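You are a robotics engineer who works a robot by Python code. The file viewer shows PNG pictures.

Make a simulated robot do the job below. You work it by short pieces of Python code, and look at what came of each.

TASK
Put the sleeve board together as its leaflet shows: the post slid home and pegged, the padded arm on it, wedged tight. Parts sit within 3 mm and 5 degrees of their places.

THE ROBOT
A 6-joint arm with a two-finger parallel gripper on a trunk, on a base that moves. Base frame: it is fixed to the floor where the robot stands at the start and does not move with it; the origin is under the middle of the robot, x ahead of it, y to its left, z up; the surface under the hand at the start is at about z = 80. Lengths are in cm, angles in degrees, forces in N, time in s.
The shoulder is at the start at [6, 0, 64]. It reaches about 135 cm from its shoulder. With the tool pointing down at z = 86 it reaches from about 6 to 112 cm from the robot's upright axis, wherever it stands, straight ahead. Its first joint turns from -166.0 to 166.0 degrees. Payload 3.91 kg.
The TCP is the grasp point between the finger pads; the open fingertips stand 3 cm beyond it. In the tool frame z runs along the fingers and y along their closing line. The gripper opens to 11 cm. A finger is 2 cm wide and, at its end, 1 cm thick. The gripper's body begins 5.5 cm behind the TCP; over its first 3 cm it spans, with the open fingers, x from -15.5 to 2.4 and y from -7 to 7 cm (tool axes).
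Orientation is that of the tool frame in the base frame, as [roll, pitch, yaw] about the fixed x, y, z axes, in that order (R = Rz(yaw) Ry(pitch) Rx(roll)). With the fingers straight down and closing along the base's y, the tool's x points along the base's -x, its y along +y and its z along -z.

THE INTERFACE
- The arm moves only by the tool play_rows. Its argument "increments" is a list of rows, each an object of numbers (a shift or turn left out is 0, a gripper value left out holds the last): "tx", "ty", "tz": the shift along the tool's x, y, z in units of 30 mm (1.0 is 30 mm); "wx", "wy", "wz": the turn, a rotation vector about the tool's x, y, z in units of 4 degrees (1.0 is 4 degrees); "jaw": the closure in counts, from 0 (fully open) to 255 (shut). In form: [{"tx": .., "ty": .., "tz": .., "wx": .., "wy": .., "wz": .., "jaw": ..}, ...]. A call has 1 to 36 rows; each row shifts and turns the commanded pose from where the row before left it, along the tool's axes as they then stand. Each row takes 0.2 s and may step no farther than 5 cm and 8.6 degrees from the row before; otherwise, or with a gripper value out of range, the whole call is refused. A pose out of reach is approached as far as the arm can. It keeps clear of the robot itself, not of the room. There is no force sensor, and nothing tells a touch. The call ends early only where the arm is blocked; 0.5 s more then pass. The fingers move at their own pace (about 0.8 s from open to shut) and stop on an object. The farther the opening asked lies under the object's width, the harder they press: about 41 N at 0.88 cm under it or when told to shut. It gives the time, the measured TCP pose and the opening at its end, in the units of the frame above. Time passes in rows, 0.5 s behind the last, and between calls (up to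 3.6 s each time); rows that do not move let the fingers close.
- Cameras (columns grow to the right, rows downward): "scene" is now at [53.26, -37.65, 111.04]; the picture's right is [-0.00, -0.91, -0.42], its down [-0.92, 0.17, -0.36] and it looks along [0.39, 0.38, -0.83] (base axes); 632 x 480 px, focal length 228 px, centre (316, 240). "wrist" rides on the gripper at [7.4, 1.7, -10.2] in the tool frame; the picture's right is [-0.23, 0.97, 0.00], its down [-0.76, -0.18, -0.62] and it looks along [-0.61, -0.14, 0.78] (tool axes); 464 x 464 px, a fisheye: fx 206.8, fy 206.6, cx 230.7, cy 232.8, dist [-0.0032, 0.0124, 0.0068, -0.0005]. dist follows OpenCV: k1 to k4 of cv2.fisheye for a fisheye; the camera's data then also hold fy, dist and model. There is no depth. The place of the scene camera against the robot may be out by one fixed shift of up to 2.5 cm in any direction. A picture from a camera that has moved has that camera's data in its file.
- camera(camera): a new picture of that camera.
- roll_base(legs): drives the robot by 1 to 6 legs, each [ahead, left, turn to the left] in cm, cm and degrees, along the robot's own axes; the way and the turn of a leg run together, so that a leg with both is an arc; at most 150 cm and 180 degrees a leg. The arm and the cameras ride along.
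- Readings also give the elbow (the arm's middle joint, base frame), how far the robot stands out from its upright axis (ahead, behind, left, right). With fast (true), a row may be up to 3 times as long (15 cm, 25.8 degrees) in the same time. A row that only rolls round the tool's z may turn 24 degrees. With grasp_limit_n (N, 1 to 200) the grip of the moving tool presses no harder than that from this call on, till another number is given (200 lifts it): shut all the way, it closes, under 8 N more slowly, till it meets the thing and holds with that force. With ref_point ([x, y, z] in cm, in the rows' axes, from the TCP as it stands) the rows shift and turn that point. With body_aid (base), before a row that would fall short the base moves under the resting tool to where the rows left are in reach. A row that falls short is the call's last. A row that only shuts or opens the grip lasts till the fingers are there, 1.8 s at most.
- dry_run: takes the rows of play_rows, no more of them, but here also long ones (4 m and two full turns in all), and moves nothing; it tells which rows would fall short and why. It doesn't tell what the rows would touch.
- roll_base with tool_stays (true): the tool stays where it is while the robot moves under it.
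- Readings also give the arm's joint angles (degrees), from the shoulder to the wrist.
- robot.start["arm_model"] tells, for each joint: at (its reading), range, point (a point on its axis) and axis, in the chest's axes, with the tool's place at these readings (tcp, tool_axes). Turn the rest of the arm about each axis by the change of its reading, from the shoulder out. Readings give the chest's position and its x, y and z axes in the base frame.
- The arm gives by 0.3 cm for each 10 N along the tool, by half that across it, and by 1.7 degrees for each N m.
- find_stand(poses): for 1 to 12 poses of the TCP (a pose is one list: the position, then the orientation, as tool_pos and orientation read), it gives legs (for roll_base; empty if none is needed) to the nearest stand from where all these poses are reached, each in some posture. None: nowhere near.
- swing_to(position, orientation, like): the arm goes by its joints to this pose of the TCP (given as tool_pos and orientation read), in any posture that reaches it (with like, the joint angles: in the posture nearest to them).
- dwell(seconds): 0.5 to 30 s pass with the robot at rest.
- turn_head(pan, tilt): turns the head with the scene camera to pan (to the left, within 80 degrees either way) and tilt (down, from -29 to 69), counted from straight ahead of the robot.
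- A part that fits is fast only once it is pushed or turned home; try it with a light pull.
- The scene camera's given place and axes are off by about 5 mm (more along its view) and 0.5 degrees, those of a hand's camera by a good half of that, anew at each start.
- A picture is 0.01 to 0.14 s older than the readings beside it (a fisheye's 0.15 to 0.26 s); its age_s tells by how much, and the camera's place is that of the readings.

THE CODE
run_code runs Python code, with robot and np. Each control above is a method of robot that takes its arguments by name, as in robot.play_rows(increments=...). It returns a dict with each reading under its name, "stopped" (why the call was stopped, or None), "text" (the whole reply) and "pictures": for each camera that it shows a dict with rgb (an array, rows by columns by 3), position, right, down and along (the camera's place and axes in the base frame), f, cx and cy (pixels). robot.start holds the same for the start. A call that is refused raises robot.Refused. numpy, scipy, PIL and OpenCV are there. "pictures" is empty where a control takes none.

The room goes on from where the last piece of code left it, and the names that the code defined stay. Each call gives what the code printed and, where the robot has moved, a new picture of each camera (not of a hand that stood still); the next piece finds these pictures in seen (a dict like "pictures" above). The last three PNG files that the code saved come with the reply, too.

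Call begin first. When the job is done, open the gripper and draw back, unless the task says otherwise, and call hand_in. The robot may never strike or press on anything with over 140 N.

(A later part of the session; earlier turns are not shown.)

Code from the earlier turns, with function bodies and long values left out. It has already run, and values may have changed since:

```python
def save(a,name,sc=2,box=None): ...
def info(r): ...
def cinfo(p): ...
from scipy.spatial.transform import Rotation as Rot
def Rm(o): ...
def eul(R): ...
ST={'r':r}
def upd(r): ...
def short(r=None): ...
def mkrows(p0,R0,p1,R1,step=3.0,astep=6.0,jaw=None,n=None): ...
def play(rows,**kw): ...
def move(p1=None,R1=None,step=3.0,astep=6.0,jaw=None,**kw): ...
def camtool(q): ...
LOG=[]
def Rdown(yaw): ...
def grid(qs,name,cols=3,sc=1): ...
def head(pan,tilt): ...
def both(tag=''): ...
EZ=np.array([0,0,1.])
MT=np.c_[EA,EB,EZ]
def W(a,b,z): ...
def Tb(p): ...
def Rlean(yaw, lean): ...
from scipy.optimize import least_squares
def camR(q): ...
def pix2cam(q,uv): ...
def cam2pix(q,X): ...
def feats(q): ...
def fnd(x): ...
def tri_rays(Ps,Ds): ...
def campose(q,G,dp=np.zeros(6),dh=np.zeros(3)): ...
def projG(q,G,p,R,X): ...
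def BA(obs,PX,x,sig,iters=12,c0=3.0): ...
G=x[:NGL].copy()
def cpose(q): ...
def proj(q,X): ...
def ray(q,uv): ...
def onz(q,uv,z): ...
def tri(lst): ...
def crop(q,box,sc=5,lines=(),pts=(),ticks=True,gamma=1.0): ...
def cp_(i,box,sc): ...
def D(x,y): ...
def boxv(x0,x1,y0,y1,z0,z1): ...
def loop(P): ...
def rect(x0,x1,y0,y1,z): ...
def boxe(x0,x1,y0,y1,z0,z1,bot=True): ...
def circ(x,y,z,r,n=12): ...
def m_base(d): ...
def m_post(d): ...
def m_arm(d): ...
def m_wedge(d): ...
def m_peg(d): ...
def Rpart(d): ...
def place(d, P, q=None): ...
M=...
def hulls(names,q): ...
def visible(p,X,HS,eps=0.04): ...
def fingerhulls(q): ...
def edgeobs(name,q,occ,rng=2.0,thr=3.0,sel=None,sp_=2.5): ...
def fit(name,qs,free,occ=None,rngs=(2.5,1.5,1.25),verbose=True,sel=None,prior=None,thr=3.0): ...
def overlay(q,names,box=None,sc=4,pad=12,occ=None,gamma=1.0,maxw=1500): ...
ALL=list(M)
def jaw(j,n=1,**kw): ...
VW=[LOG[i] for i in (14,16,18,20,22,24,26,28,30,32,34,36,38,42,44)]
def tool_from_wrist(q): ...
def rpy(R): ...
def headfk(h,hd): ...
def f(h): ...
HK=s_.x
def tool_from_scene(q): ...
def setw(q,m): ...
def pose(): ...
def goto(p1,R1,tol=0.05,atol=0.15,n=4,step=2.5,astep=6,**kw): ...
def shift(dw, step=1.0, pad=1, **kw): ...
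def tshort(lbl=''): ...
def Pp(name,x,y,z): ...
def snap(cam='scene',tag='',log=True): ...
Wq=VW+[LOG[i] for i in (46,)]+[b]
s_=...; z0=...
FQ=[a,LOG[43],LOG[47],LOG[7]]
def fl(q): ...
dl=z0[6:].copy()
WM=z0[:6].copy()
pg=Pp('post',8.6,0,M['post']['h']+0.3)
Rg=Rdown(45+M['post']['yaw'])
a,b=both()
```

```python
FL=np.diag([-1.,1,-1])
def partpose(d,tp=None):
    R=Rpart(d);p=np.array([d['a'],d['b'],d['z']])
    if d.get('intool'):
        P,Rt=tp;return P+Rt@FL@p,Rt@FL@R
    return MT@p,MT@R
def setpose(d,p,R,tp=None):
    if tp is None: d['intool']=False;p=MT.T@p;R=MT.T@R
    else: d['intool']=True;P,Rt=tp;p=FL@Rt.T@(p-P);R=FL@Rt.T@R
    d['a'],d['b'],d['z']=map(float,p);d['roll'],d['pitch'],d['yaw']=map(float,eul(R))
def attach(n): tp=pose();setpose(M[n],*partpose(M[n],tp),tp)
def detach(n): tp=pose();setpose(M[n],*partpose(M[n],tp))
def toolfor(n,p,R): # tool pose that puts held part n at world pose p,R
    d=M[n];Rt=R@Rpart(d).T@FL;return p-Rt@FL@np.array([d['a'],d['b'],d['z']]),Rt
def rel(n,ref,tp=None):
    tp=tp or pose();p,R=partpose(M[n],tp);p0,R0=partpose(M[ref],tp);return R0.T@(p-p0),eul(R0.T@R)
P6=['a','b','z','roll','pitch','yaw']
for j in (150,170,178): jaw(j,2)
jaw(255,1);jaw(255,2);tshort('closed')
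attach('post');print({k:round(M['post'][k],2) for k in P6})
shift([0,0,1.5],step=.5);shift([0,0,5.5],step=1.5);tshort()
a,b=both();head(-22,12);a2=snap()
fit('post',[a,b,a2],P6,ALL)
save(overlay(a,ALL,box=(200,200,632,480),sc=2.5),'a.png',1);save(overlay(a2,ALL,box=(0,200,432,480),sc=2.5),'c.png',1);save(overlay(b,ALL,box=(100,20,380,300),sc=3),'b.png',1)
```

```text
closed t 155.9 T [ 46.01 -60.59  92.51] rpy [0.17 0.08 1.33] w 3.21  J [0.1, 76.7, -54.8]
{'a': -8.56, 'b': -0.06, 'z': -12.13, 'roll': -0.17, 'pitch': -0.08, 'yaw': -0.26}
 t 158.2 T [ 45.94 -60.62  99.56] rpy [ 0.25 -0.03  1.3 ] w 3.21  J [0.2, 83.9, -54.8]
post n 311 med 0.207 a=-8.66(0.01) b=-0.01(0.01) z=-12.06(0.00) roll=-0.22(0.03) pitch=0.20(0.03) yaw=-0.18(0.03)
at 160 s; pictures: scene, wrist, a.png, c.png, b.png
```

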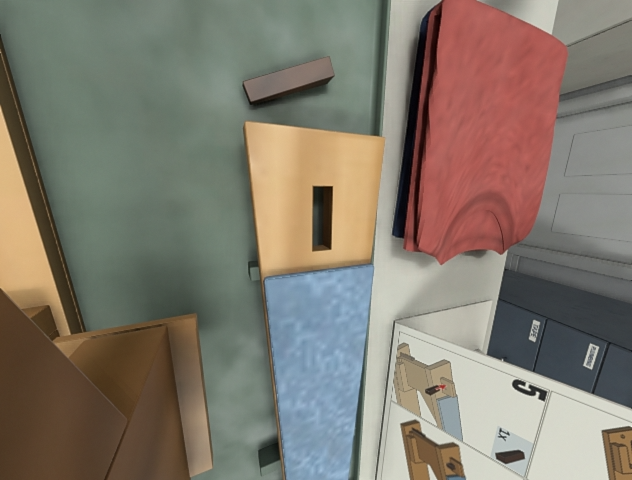

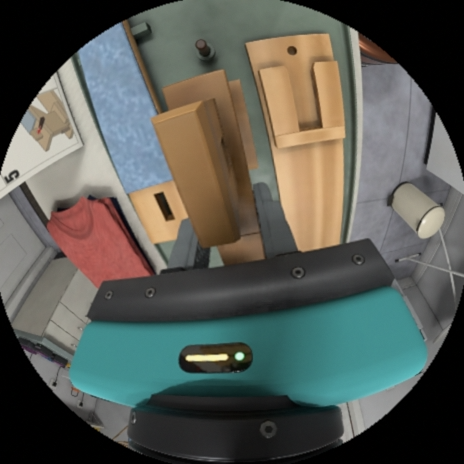

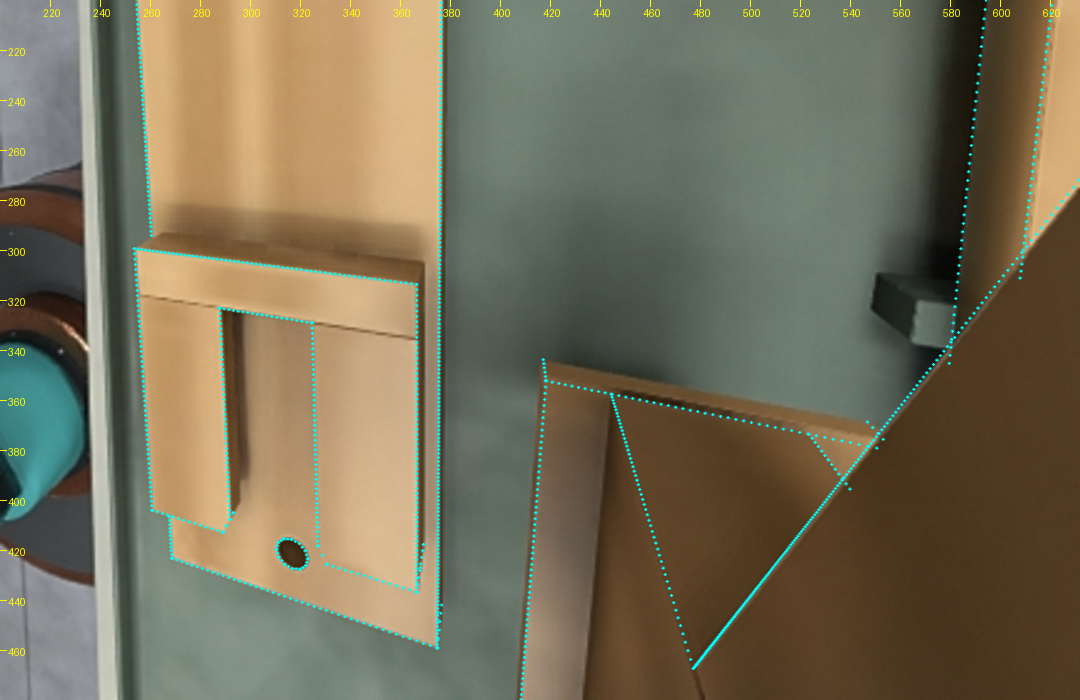

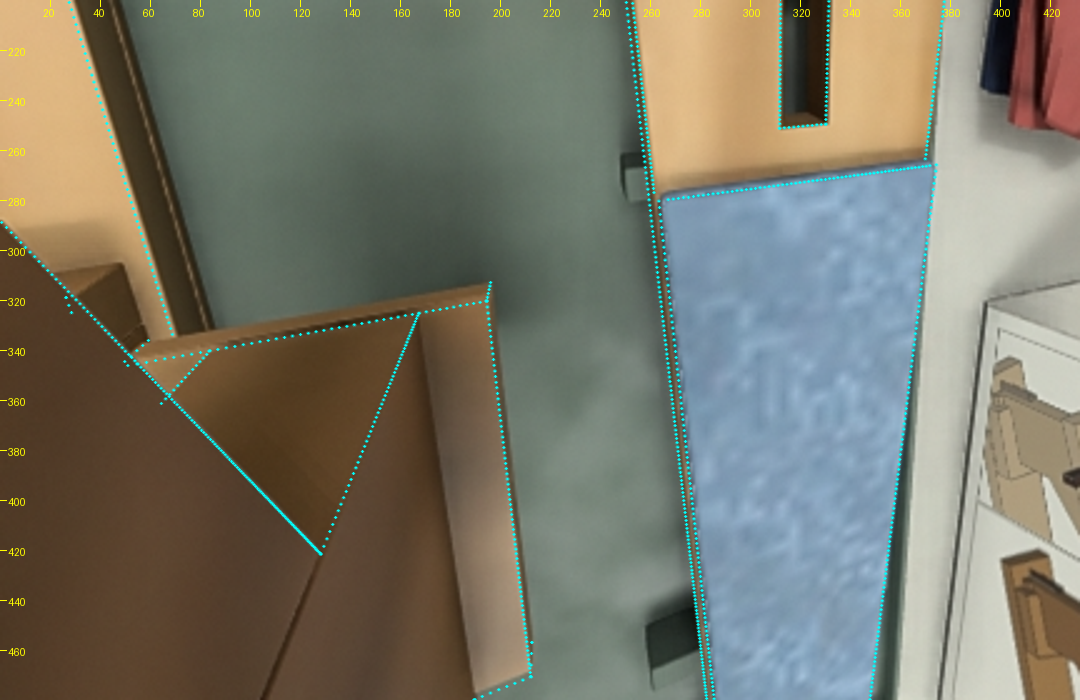

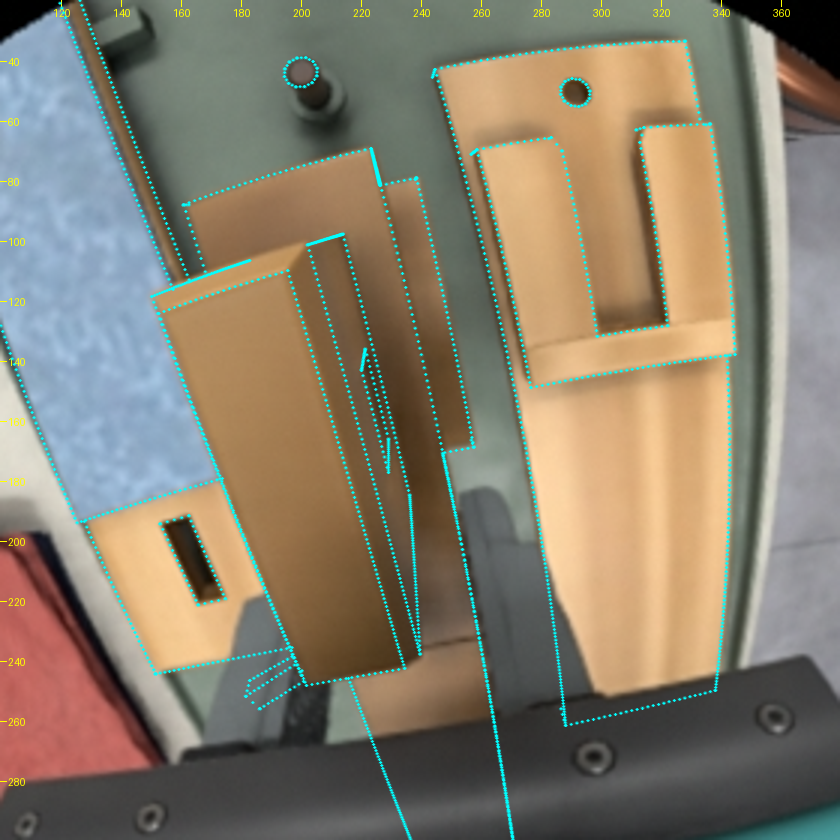

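```python
def putrel(n,ref,xyz,ypr=(0,0,0),**kw):
    p0,R0=partpose(M[ref]);P,R=toolfor(n,p0+R0@np.array(xyz,float),R0@Rm(ypr));return goto(P,R,**kw)
def prel(n,ref,lbl=''):
    p,o=rel(n,ref);print(lbl,n,'in',ref,np.round(p,2),np.round(o,2),'w',ST['r']['width'],ST['r']['stopped'] or '')
putrel('post','base',(5,0,5.5),n=1,step=1.5);prel('post','base')
putrel('post','base',(-7,0,5.5),n=1,step=1.5);prel('post','base')
putrel('post','base',(-7,0,0.7),n=3,step=1);prel('post','base')
a2=snap();head(22,12);a,b=both()
fit('post',[a,b,a2],P6,ALL);fit('base',[a,b,a2],['a','b','z','yaw'],ALL);prel('post','base')
save(overlay(a,ALL,box=(200,130,632,480),sc=2.5),'a.png',1);save(overlay(a2,ALL,box=(0,130,432,480),sc=2.5),'c.png',1);save(overlay(b,ALL,box=(100,20,380,300),sc=3),'b.png',1)
```

```text
Traceback (most recent call last):
  File "code31", line 6, in <module>
    putrel('post','base',(5,0,5.5),n=1,step=1.5);prel('post','base')
    ~~~~~~^^^^^^^^^^^^^^^^^^^^^^^^^^^^^^^^^^^^^^
TypeError: putrel() got multiple values for argument 'n'
at 160 s; pictures: none, as the robot has not moved
```

```python
def putrel(nm,ref,xyz,ypr=(0,0,0),**kw):
    p0,R0=partpose(M[ref]);P,R=toolfor(nm,p0+R0@np.array(xyz,float),R0@Rm(ypr));return goto(P,R,**kw)
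putrel('post','base',(5,0,5.5),n=1,step=1.5);prel('post','base')
putrel('post','base',(-7,0,5.5),n=1,step=1.5);prel('post','base')
putrel('post','base',(-7,0,0.7),n=3,step=1);prel('post','base')
a2=snap();head(22,12);a,b=both()
fit('post',[a,b,a2],P6,ALL);fit('base',[a,b,a2],['a','b','z','yaw'],ALL);prel('post','base')
save(overlay(a,ALL,box=(200,130,632,480),sc=2.5),'a.png',1);save(overlay(a2,ALL,box=(0,130,432,480),sc=2.5),'c.png',1);save(overlay(b,ALL,box=(100,20,380,300),sc=3),'b.png',1)
```

```text
post in base [5.22 0.14 5.47] [-0.07 -0.13 -0.3 ] w 3.21 
 post in base [-7.09  0.03  5.59] [ 0.03  0.13 -0.3 ] w 3.21 
 post in base [-6.95  0.02  0.72] [-0.3  -0.06 -0.28] w 3.21 
post n 329 med 0.205 a=-8.68(0.01) b=-0.01(0.01) z=-12.05(0.01) roll=-0.24(0.03) pitch=0.25(0.03) yaw=-0.26(0.03)
base n 273 med 0.216 a=31.90(0.00) b=-50.55(0.01) z=81.94(0.00) yaw=3.34(0.03)
 post in base [-6.93  0.12  0.67] [-0.19 -0.09 -0.35] w 3.21
at 170 s; pictures: scene, wrist, a.png, c.png, b.png
```

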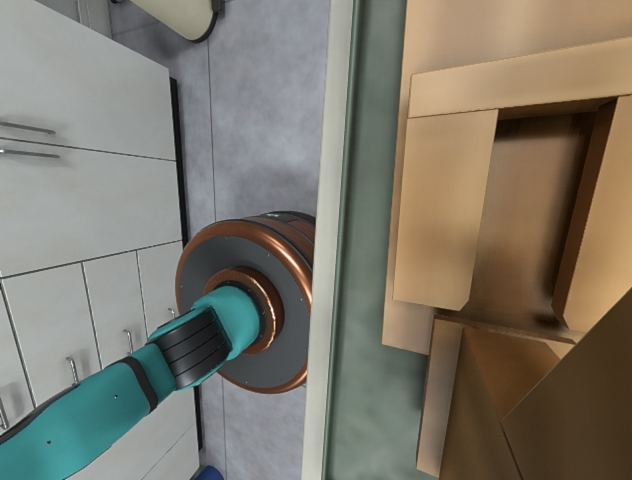

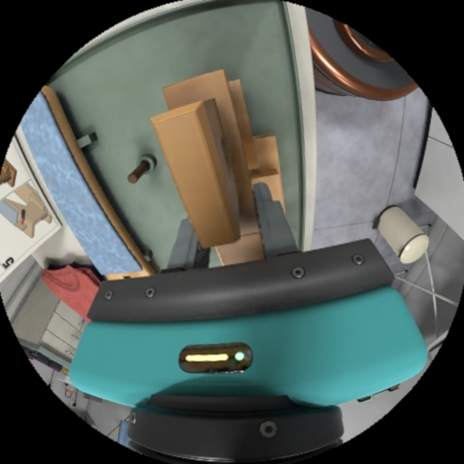

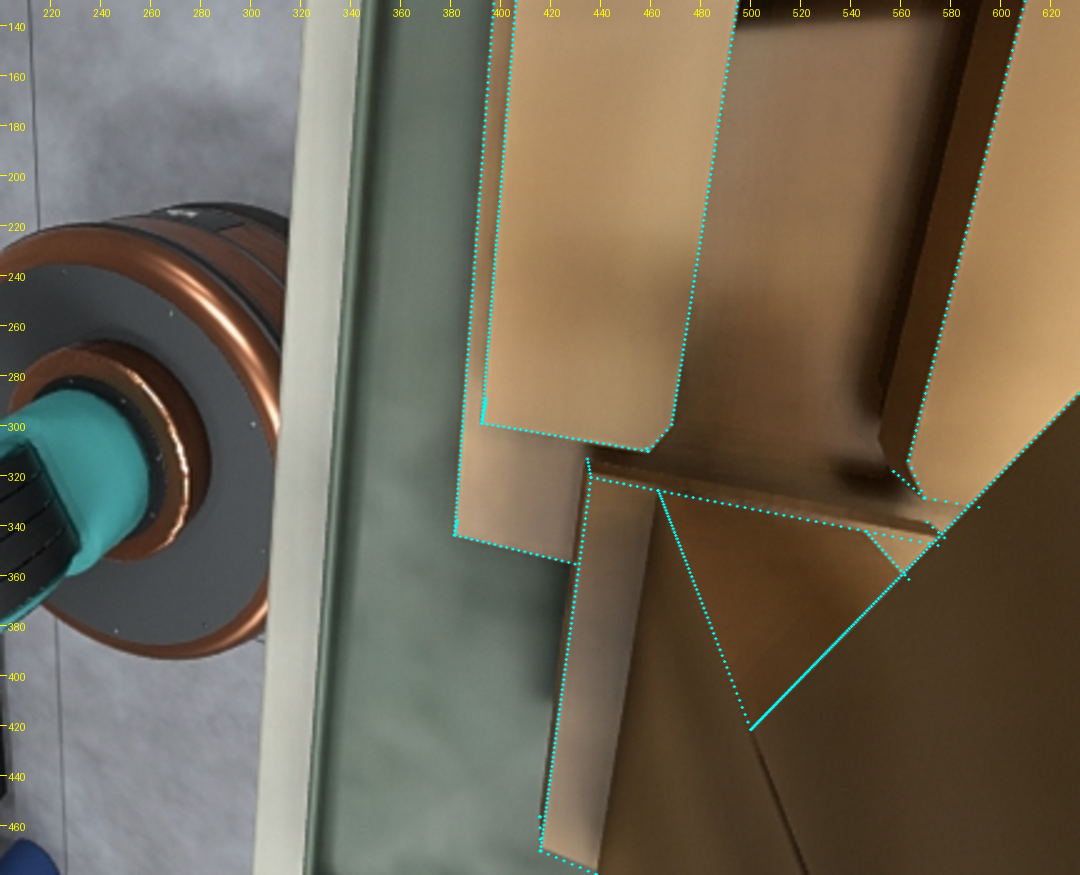

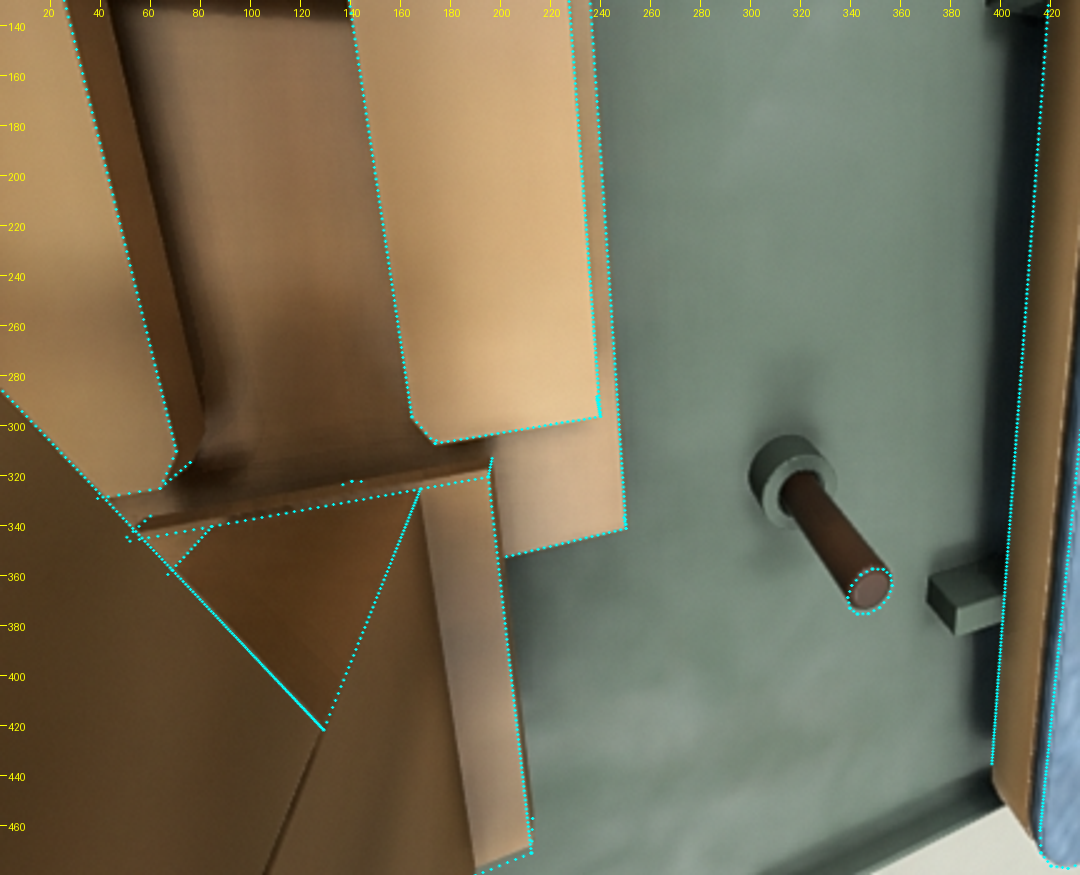

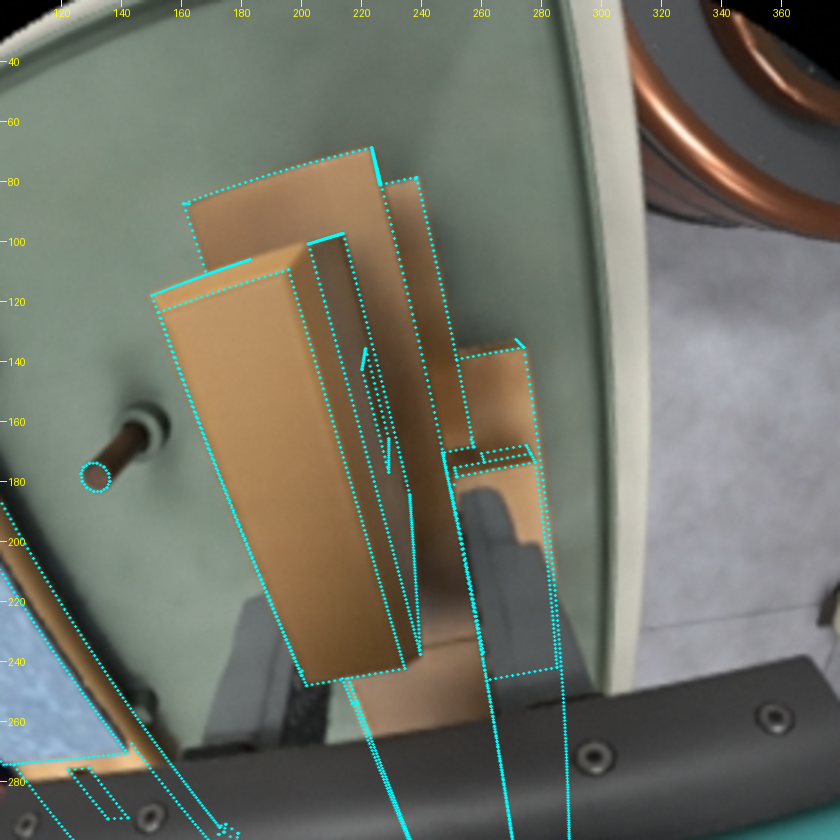

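```python
def ptrel(nm,ref,pt,tp=None):
    p,o=rel(nm,ref,tp);return p+Rm(o)@np.array(pt,float),o
def servo(nm,ref,pt,target,n=4,tol=0.04,step=0.5,mask=(1,1,1),gain=1.0):
    for k in range(n):
        x_,o=ptrel(nm,ref,pt);er=(np.array(target)-x_)*mask
        if np.abs(er).max()<tol:break
        r=shift(partpose(M[ref])[1]@er*(1 if k==0 else gain),step=step,pad=2)
        if r['stopped']:break
def turn(nm,ref,pt,ypr=(0,0,0),gain=1.0): # open-loop turn about a point of the held part
    tp=pose();p,R=partpose(M[nm],tp);R0=partpose(M[ref])[1];c=p+R@np.array(pt,float)
    dR=Rot.from_rotvec(gain*Rot.from_matrix(R0@Rm(ypr)@R.T).as_rotvec()).as_matrix()
    return play(mkrows(tp[0],tp[1],c+dR@(tp[0]-c),dR@tp[1],1,2)+[{},{}])
FP=(10,0,0)
def pp(lbl=''):
    x_,o=ptrel('post','base',FP);print(lbl,'front',np.round(x_,2),np.round(o,2),ST['r']['width'],ST['r']['stopped'] or '')
turn('post','base',FP,gain=.7);pp()
servo('post','base',FP,(3.2,0,0.25));pp()
servo('post','base',FP,(3.2,0,0.03),gain=.7);pp()
def chk():
    q=snap();fit('base',[q],['a','b','yaw'],ALL,rngs=(4,2,1.25));return q
q=chk();pp()
servo('post','base',FP,(4.4,0,0.03),n=1,step=.3);q=chk();pp()
servo('post','base',FP,(5.5,0,0.03),n=1,step=.3);q=chk();pp()
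save(overlay(q,ALL,box=(200,130,632,480),sc=2.5),'a.png',1)
```

```text
front [ 3.03 -0.02  0.75] [-0.13 -0.2   0.17] 3.21 
 front [3.23 0.   0.25] [-0.13 -0.19  0.15] 3.21 
 front [ 3.19 -0.01  0.08] [-0.19 -0.02  0.16] 3.21 
base n 111 med 0.161 a=31.89(0.00) b=-50.54(0.01) yaw=3.31(0.04)
 front [ 3.19 -0.01  0.08] [-0.19 -0.02  0.18] 3.21 
base n 106 med 0.156 a=31.90(0.00) b=-50.56(0.01) yaw=3.35(0.05)
 front [4.18 0.02 0.06] [-0.19  0.37  0.13] 3.21 
base n 102 med 0.154 a=31.91(0.01) b=-50.56(0.01) yaw=3.37(0.05)
 front [ 5.55 -0.03  0.06] [-0.19  0.27  0.09] 3.21
at 177 s; pictures: scene, wrist, a.png
```

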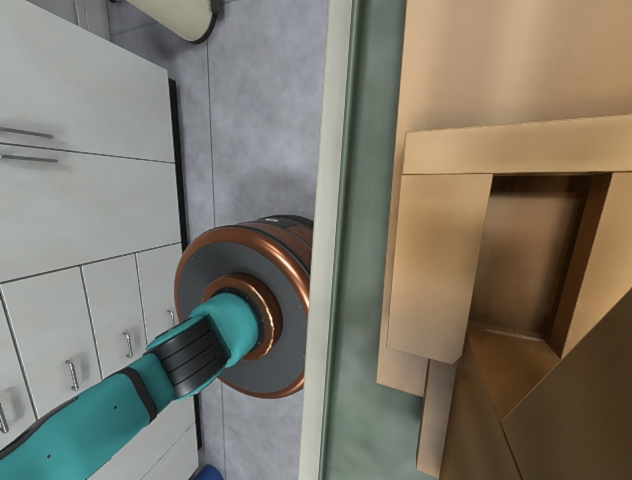

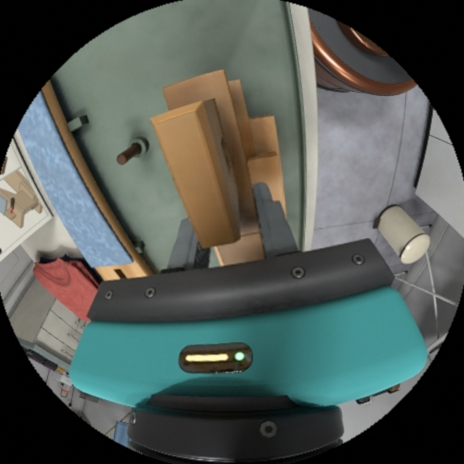

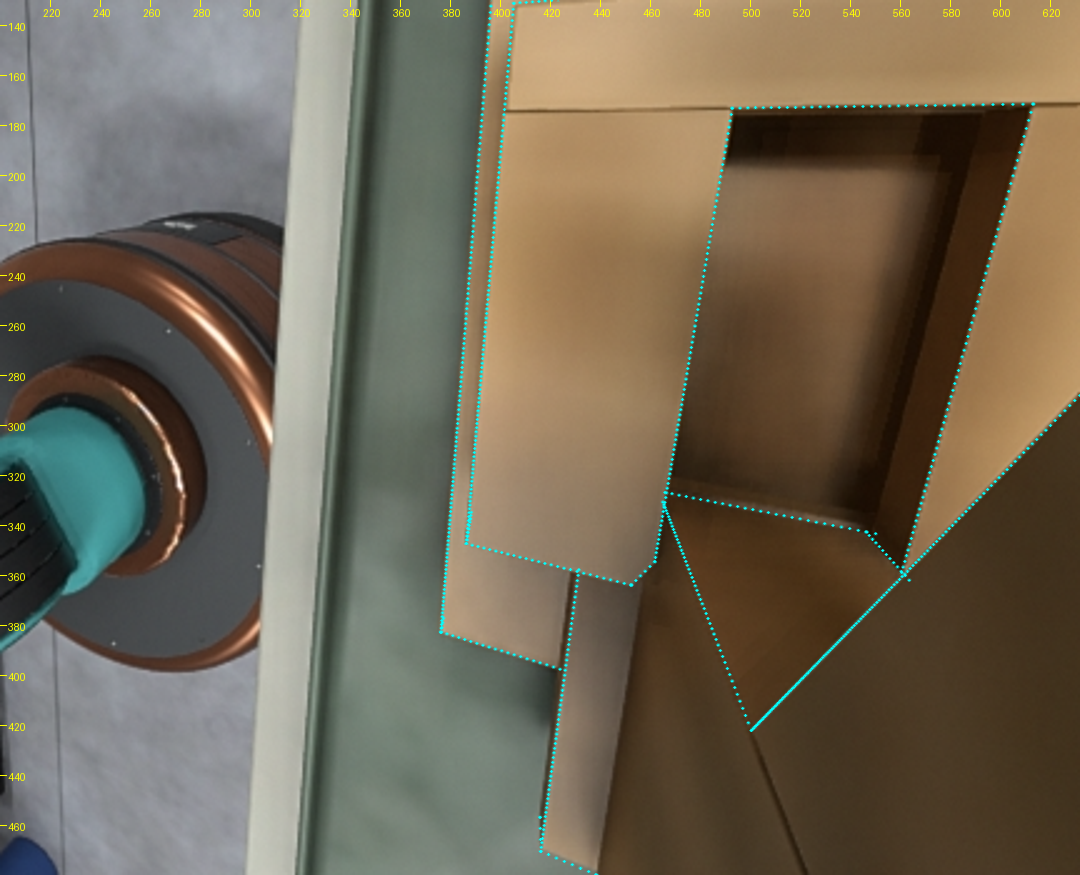

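```python
for X in (6.8,8.1,9.4,10.7,11.8,12.4):
    a0=M['base']['a']
    servo('post','base',FP,(X,0,0.05),n=1,step=.35,mask=(1,.5,0));q=chk();pp()
    if abs(M['base']['a']-a0)>0.15: print('base moved');break
save(overlay(q,ALL,box=(200,130,632,480),sc=2.5),'a.png',1)
```

```text
base n 104 med 0.116 a=31.91(0.00) b=-50.55(0.01) yaw=3.34(0.04)
 front [ 6.73 -0.02  0.06] [-0.21  0.33  0.12] 3.21 
base n 101 med 0.142 a=31.91(0.00) b=-50.55(0.01) yaw=3.34(0.05)
 front [ 8.11 -0.    0.06] [-0.21  0.4   0.12] 3.21 
base n 93 med 0.129 a=31.93(0.01) b=-50.55(0.01) yaw=3.32(0.05)
 front [9.38 0.01 0.06] [-0.22  0.25  0.13] 3.21 
base n 96 med 0.148 a=31.96(0.01) b=-50.57(0.01) yaw=3.36(0.05)
 front [10.63 -0.    0.06] [-0.21  0.41  0.08] 3.21 
base n 92 med 0.188 a=31.97(0.01) b=-50.57(0.01) yaw=3.36(0.04)
 front [11.81 -0.    0.06] [-0.22  0.33  0.11] 3.21 
base n 81 med 0.141 a=31.97(0.01) b=-50.57(0.01) yaw=3.36(0.04)
 front [12.44  0.03  0.06] [-0.23  0.24  0.13] 3.21
at 184 s; pictures: scene, wrist, a.png
```

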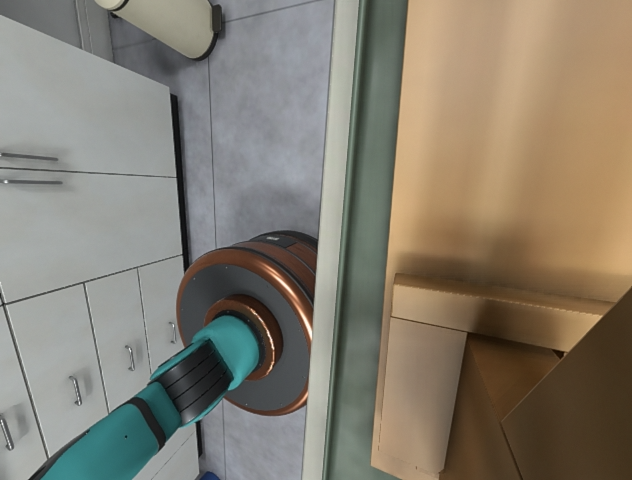

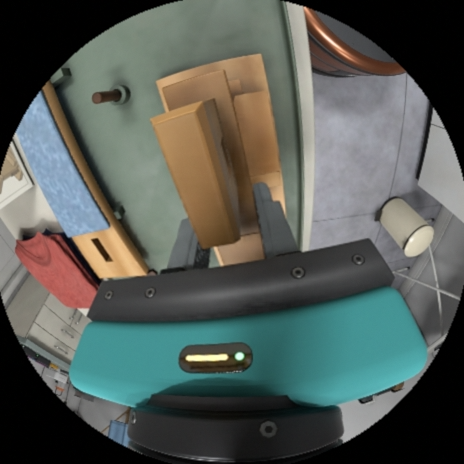

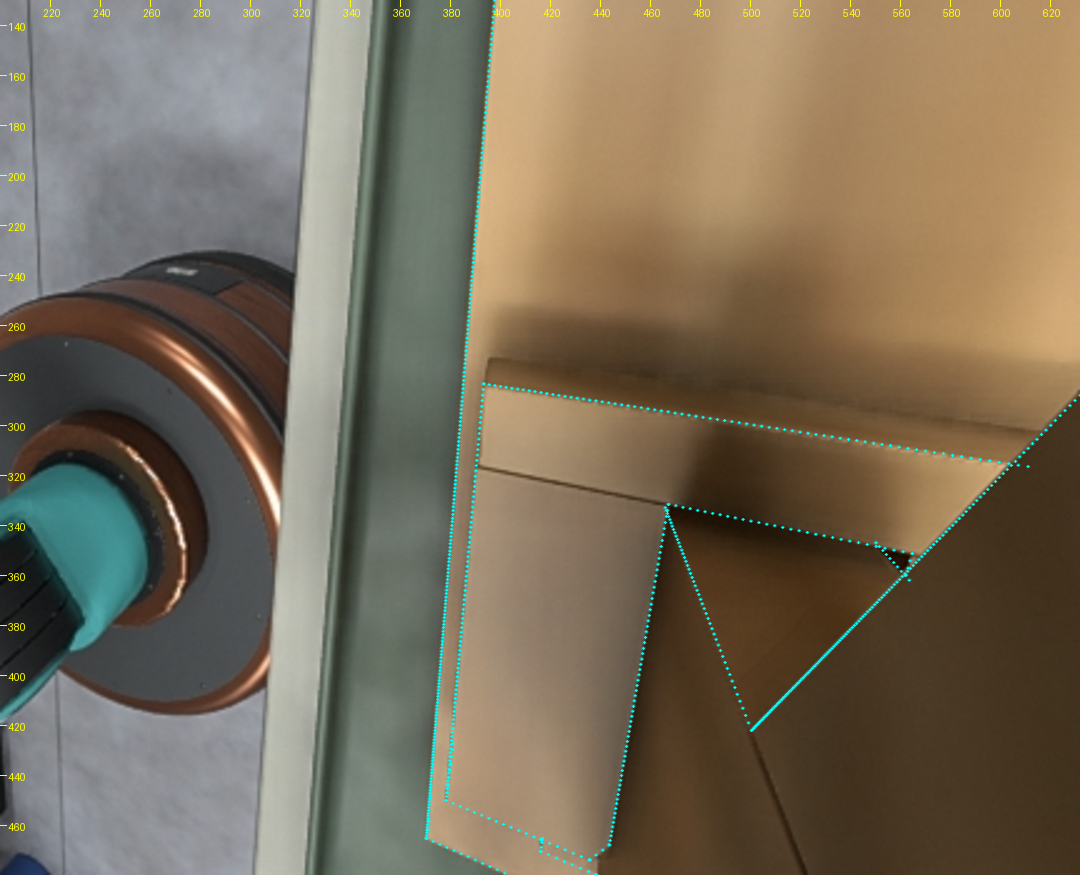

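```python
Rb=partpose(M['base'])[1]
for k in range(6):
    a0=M['base']['a']
    shift(Rb@[0.2,0,0],step=.2,pad=3);q=chk();pp()
    if M['base']['a']>32.15: break
b=snap('wrist')
fit('post',[q,b],P6,ALL);pp()
save(overlay(q,ALL,box=(340,230,632,480),sc=3.5),'a.png',1)
```

```text
base n 79 med 0.146 a=31.98(0.01) b=-50.57(0.01) yaw=3.37(0.04)
 front [12.6   0.03  0.06] [-0.22  0.27  0.13] 3.21 
base n 76 med 0.143 a=32.02(0.01) b=-50.56(0.01) yaw=3.36(0.04)
 front [12.7   0.03  0.07] [-0.22  0.38  0.08] 3.21 
base n 78 med 0.198 a=32.26(0.01) b=-50.55(0.01) yaw=3.41(0.05)
 front [12.71  0.03  0.06] [-0.22  0.34  0.03] 3.21 
post n 243 med 0.175 a=-8.72(0.02) b=0.14(0.01) z=-12.01(0.01) roll=0.24(0.05) pitch=0.46(0.08) yaw=-0.56(0.06)
 front [12.67  0.13  0.06] [ 0.26  0.55 -0.27] 3.21
at 187 s; pictures: scene, wrist, a.png
```

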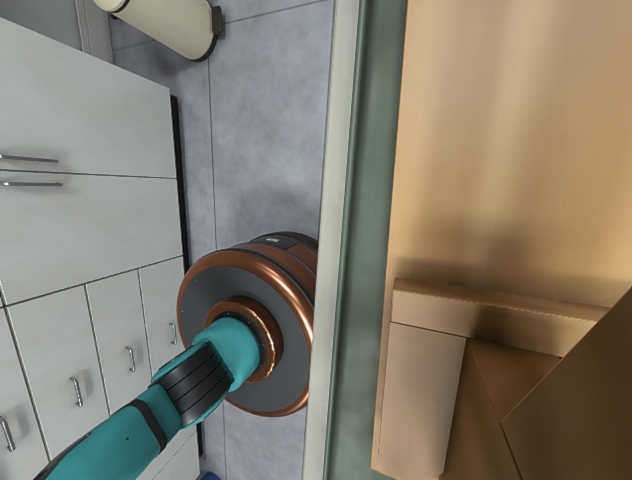

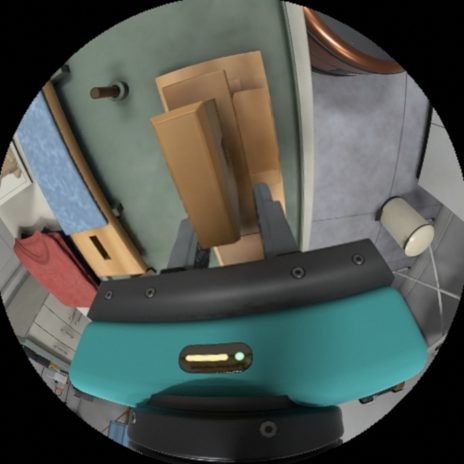

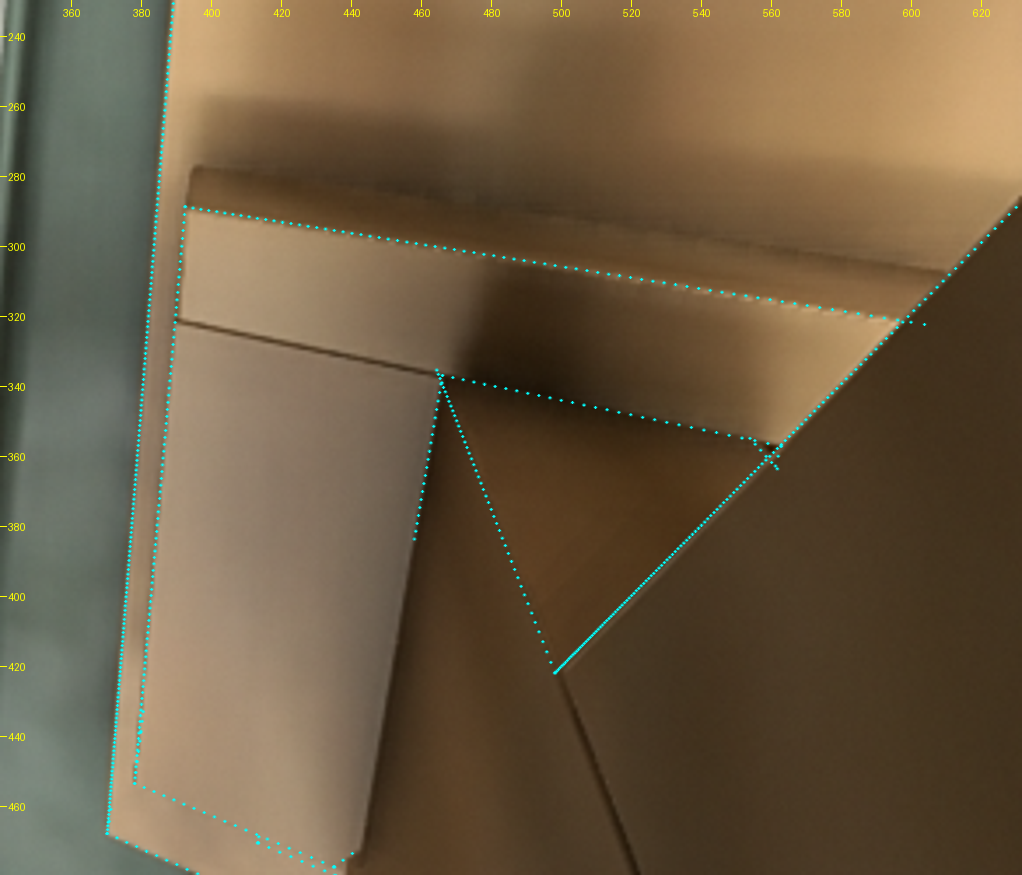

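```python
for j in (175,165,140,100): jaw(j,2)
tshort()
shift([0,0,14],step=2)
p0,R0=partpose(M['base']);setpose(M['post'],p0+R0@[2.72,0,0],R0)
head(0,0)
goto(W(30,-50,108),Rdown(48),n=1);a,b=both();QQ=[a,b]
goto(W(18,-50,104),Rlean(48,25),n=1)
goto(W(17,-50,92),Rlean(48,25),n=1);tshort()
a,b=both();QQ+=[a,b]
fit('base',QQ,['a','b','z','yaw'],ALL);fit('post',QQ,P6,ALL);prel('post','base')
save(overlay(a,['base','post','peg'],sc=3.5),'a.png',1);save(a['rgb'],'b.png',5,(230,200,420,400))
```

```text
t 190.6 T [ 43.71 -49.8   93.9 ] rpy [ 0.22 -0.27  3.7 ] w 6.64  J [0.4, 76.2, -53.0]
 t 200.5 T [ 17.09 -50.    91.97] rpy [ -0.01 -25.3    3.06] w 6.64  J [26.6, 73.1, -96.1]
base n 511 med 0.18 a=32.25(0.01) b=-50.54(0.01) z=81.95(0.01) yaw=3.40(0.03)
post n 416 med 0.261 a=34.89(0.02) b=-50.36(0.01) z=82.03(0.03) roll=0.10(0.03) pitch=0.25(0.11) yaw=3.48(0.05)
 post in base [2.65 0.03 0.08] [0.1  0.25 0.08] w 6.64
at 201 s; pictures: scene, wrist, a.png, b.png
```

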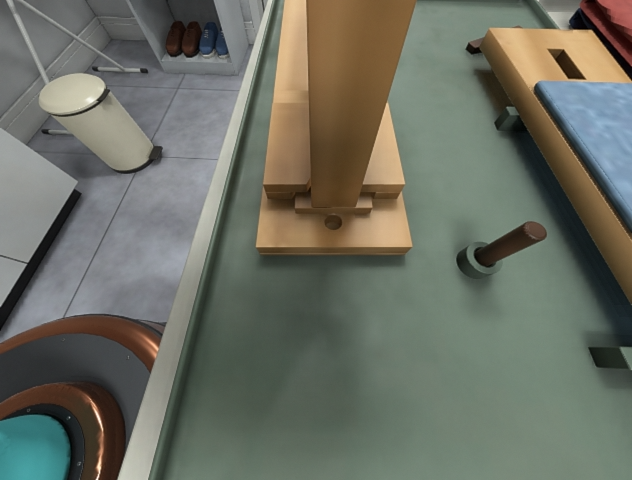

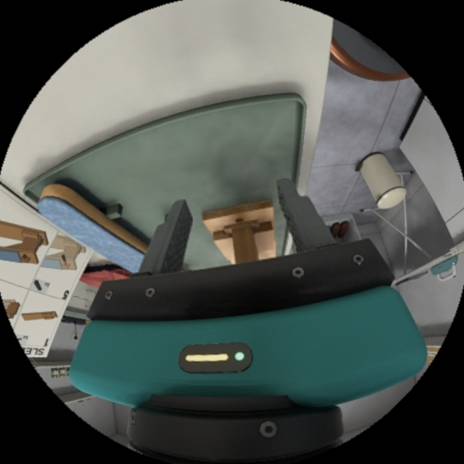

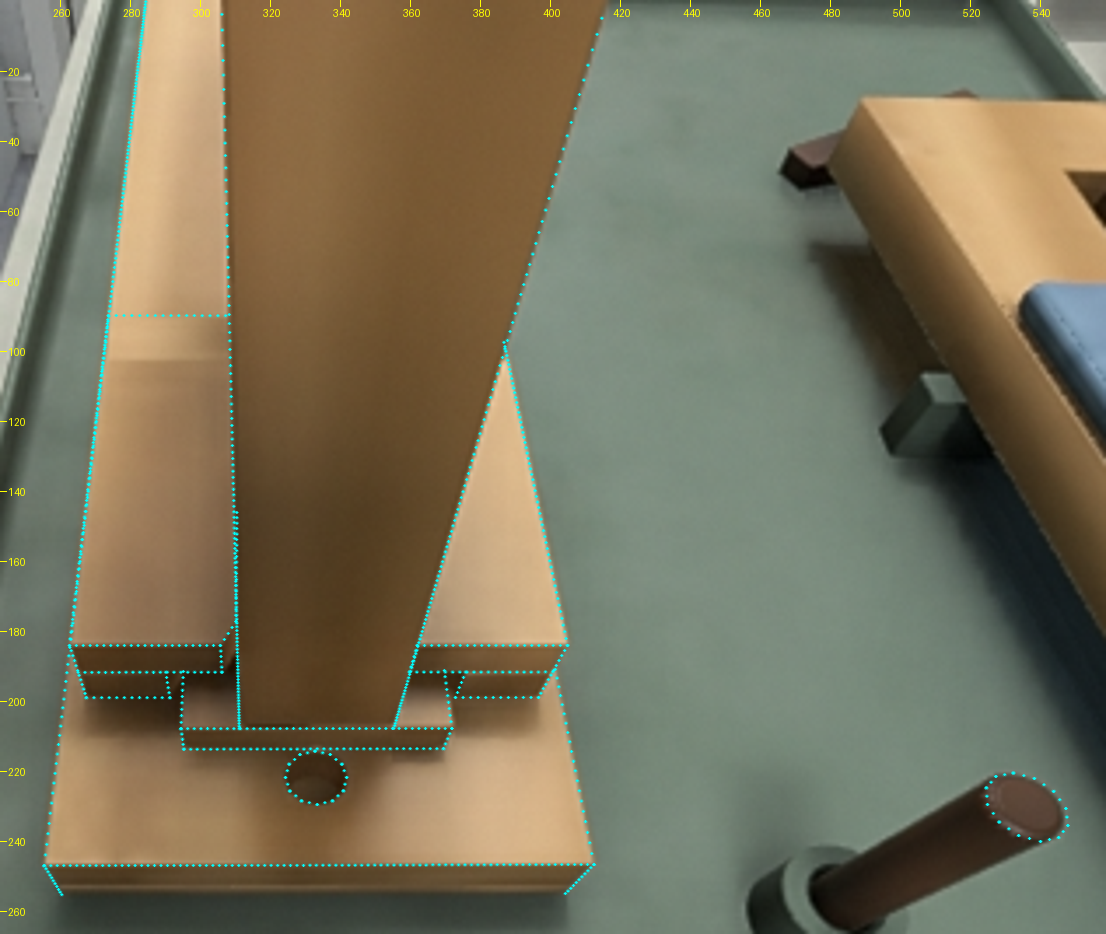

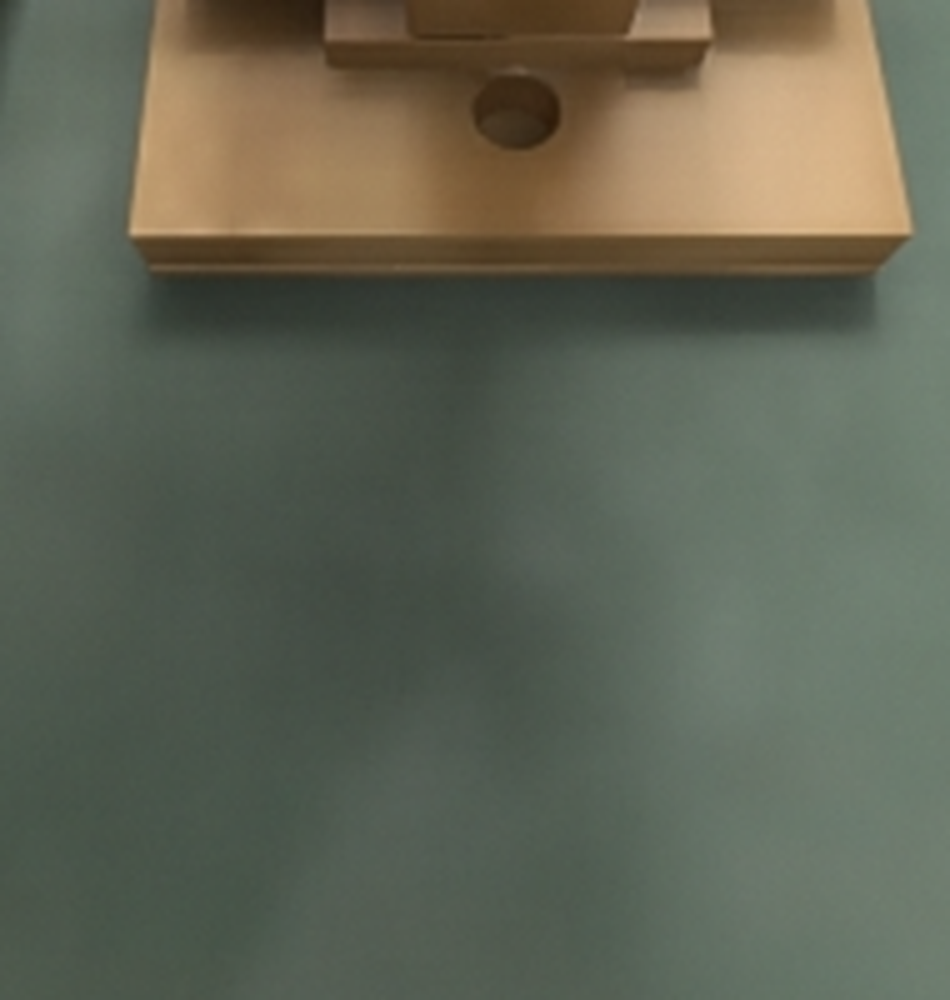

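```python
p0,R0=partpose(M['base']);setpose(M['post'],p0+R0@[2.70,0,0.03],R0)
goto(W(12,-52,104),Rlean(48,10),n=1)
for lean in (0,-15,-25,-35):
    goto([46,-30,108],Rlean(90,lean),n=1);upd(robot.dwell(seconds=.5));p,R=pose();r=ST['r']
    ext=r['stands out'][3]-r['robot x, y, heading'][1]+p[1]
    print(lean,r['stands out'],'forward extent from TCP',round(ext,2),'from tip centre',round(ext-3*np.sin(np.radians(-lean)),2),r['joint angles'])
```

```text
0 [51.6, 30.5, 30.5, 40.0] forward extent from TCP 9.87 from tip centre 9.87 [36.9, -9.4, 0.0, 98.5, -0.2, 90.5, -126.8]
-15 [52.0, 30.5, 30.5, 36.7] forward extent from TCP 6.65 from tip centre 5.87 [31.7, -12.2, 0.0, 101.7, -12.8, 82.6, -121.2]
-25 [52.0, 30.5, 30.5, 34.2] forward extent from TCP 4.11 from tip centre 2.84 [28.1, -13.9, 0.0, 104.5, -22.4, 77.8, -115.2]
-35 [51.9, 30.5, 30.5, 32.6] forward extent from TCP 2.44 from tip centre 0.72 [24.7, -15.3, 0.0, 107.4, -32.6, 74.2, -109.6]
at 210 s; pictures: scene, wrist
```

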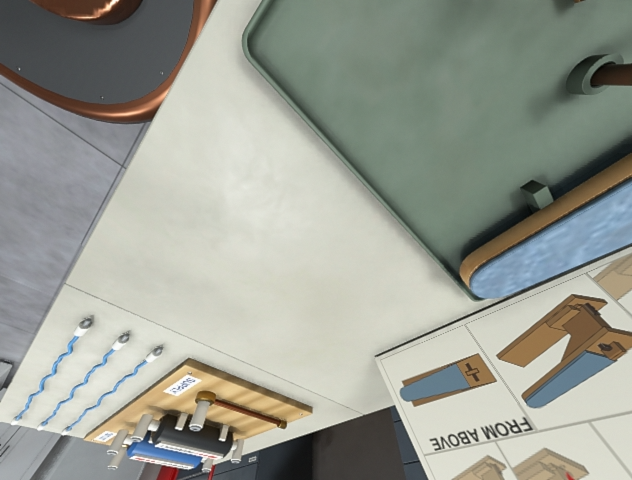

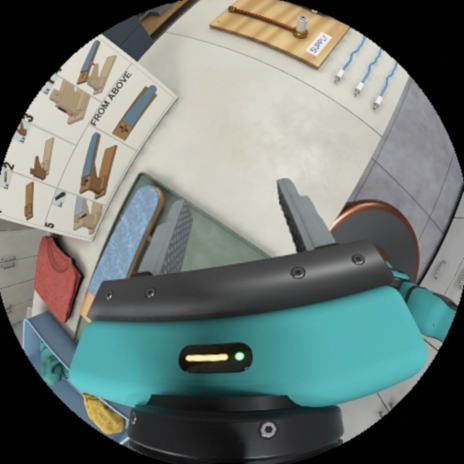

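```python
goto(W(16,-54,110),Rdown(45),n=1,astep=7)
goto(W(20,-56,110),Rdown(-45),n=1,astep=7)
YP=45+M['base']['yaw']-180
goto(W(24,-58,108),Rdown(YP),n=1,astep=7);tshort()
TH=33;RP=Rlean(YP,-TH);print(Tb(RP[:,2]),Tb(RP[:,0]))
fw_=partpose(M['base'])[1][:,0]
def tcp_for_peg(top,back=0.28,down=2.2): # top: world point of peg's top centre
    C=top-fw_*back-EZ*down;return C-3*RP[:,2]
ptop=Pp('peg',0,0,M['peg']['L']);pg=tcp_for_peg(ptop);print(Tb(ptop),Tb(pg))
jaw(180,2)
goto(pg+[0,0,10],RP,n=1);tshort()
head(0,20)
goto(pg+[0,0,5.0],RP,n=2);tshort();short()
a,b=both();head(18,22);a2=snap();head(-18,22);a3=snap()
grid([overlay(q,['base','post','peg'],box=(100,100,532,480),sc=2,occ=ALL) for q in (a,a2,a3)]+[overlay(b,['base','post','peg'],box=(120,100,340,290),sc=4)],'a.png',2)
```

```text
t 218.8 T [ 24.   -57.93 107.98] rpy [  -0.01    0.14 -176.54] w 6.64  J [0.1, 90.5, 106.6]
[ 0.544  0.032 -0.839] [0.837 0.05  0.545]
[ 32.148 -60.98   85.851] [ 30.237 -61.093  86.167]
 t 221.7 T [ 30.26 -61.09  96.27] rpy [  -0.05   32.65 -176.57] w 3.26  J [34.0, 71.6, 91.1]
 t 224.7 T [ 30.23 -61.1   91.12] rpy [  -0.13   33.12 -176.62] w 3.26  J [35.7, 67.2, 87.4]
t 224.7 pos [64.55, -21.91, 91.19] ori [-179.9, -33.1, 48.3] w 3.26 stop None J [30.7, 1.5, 0.0, 108.7, 35.7, 67.2, 87.4]
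at 228 s; pictures: scene, wrist, a.png
```

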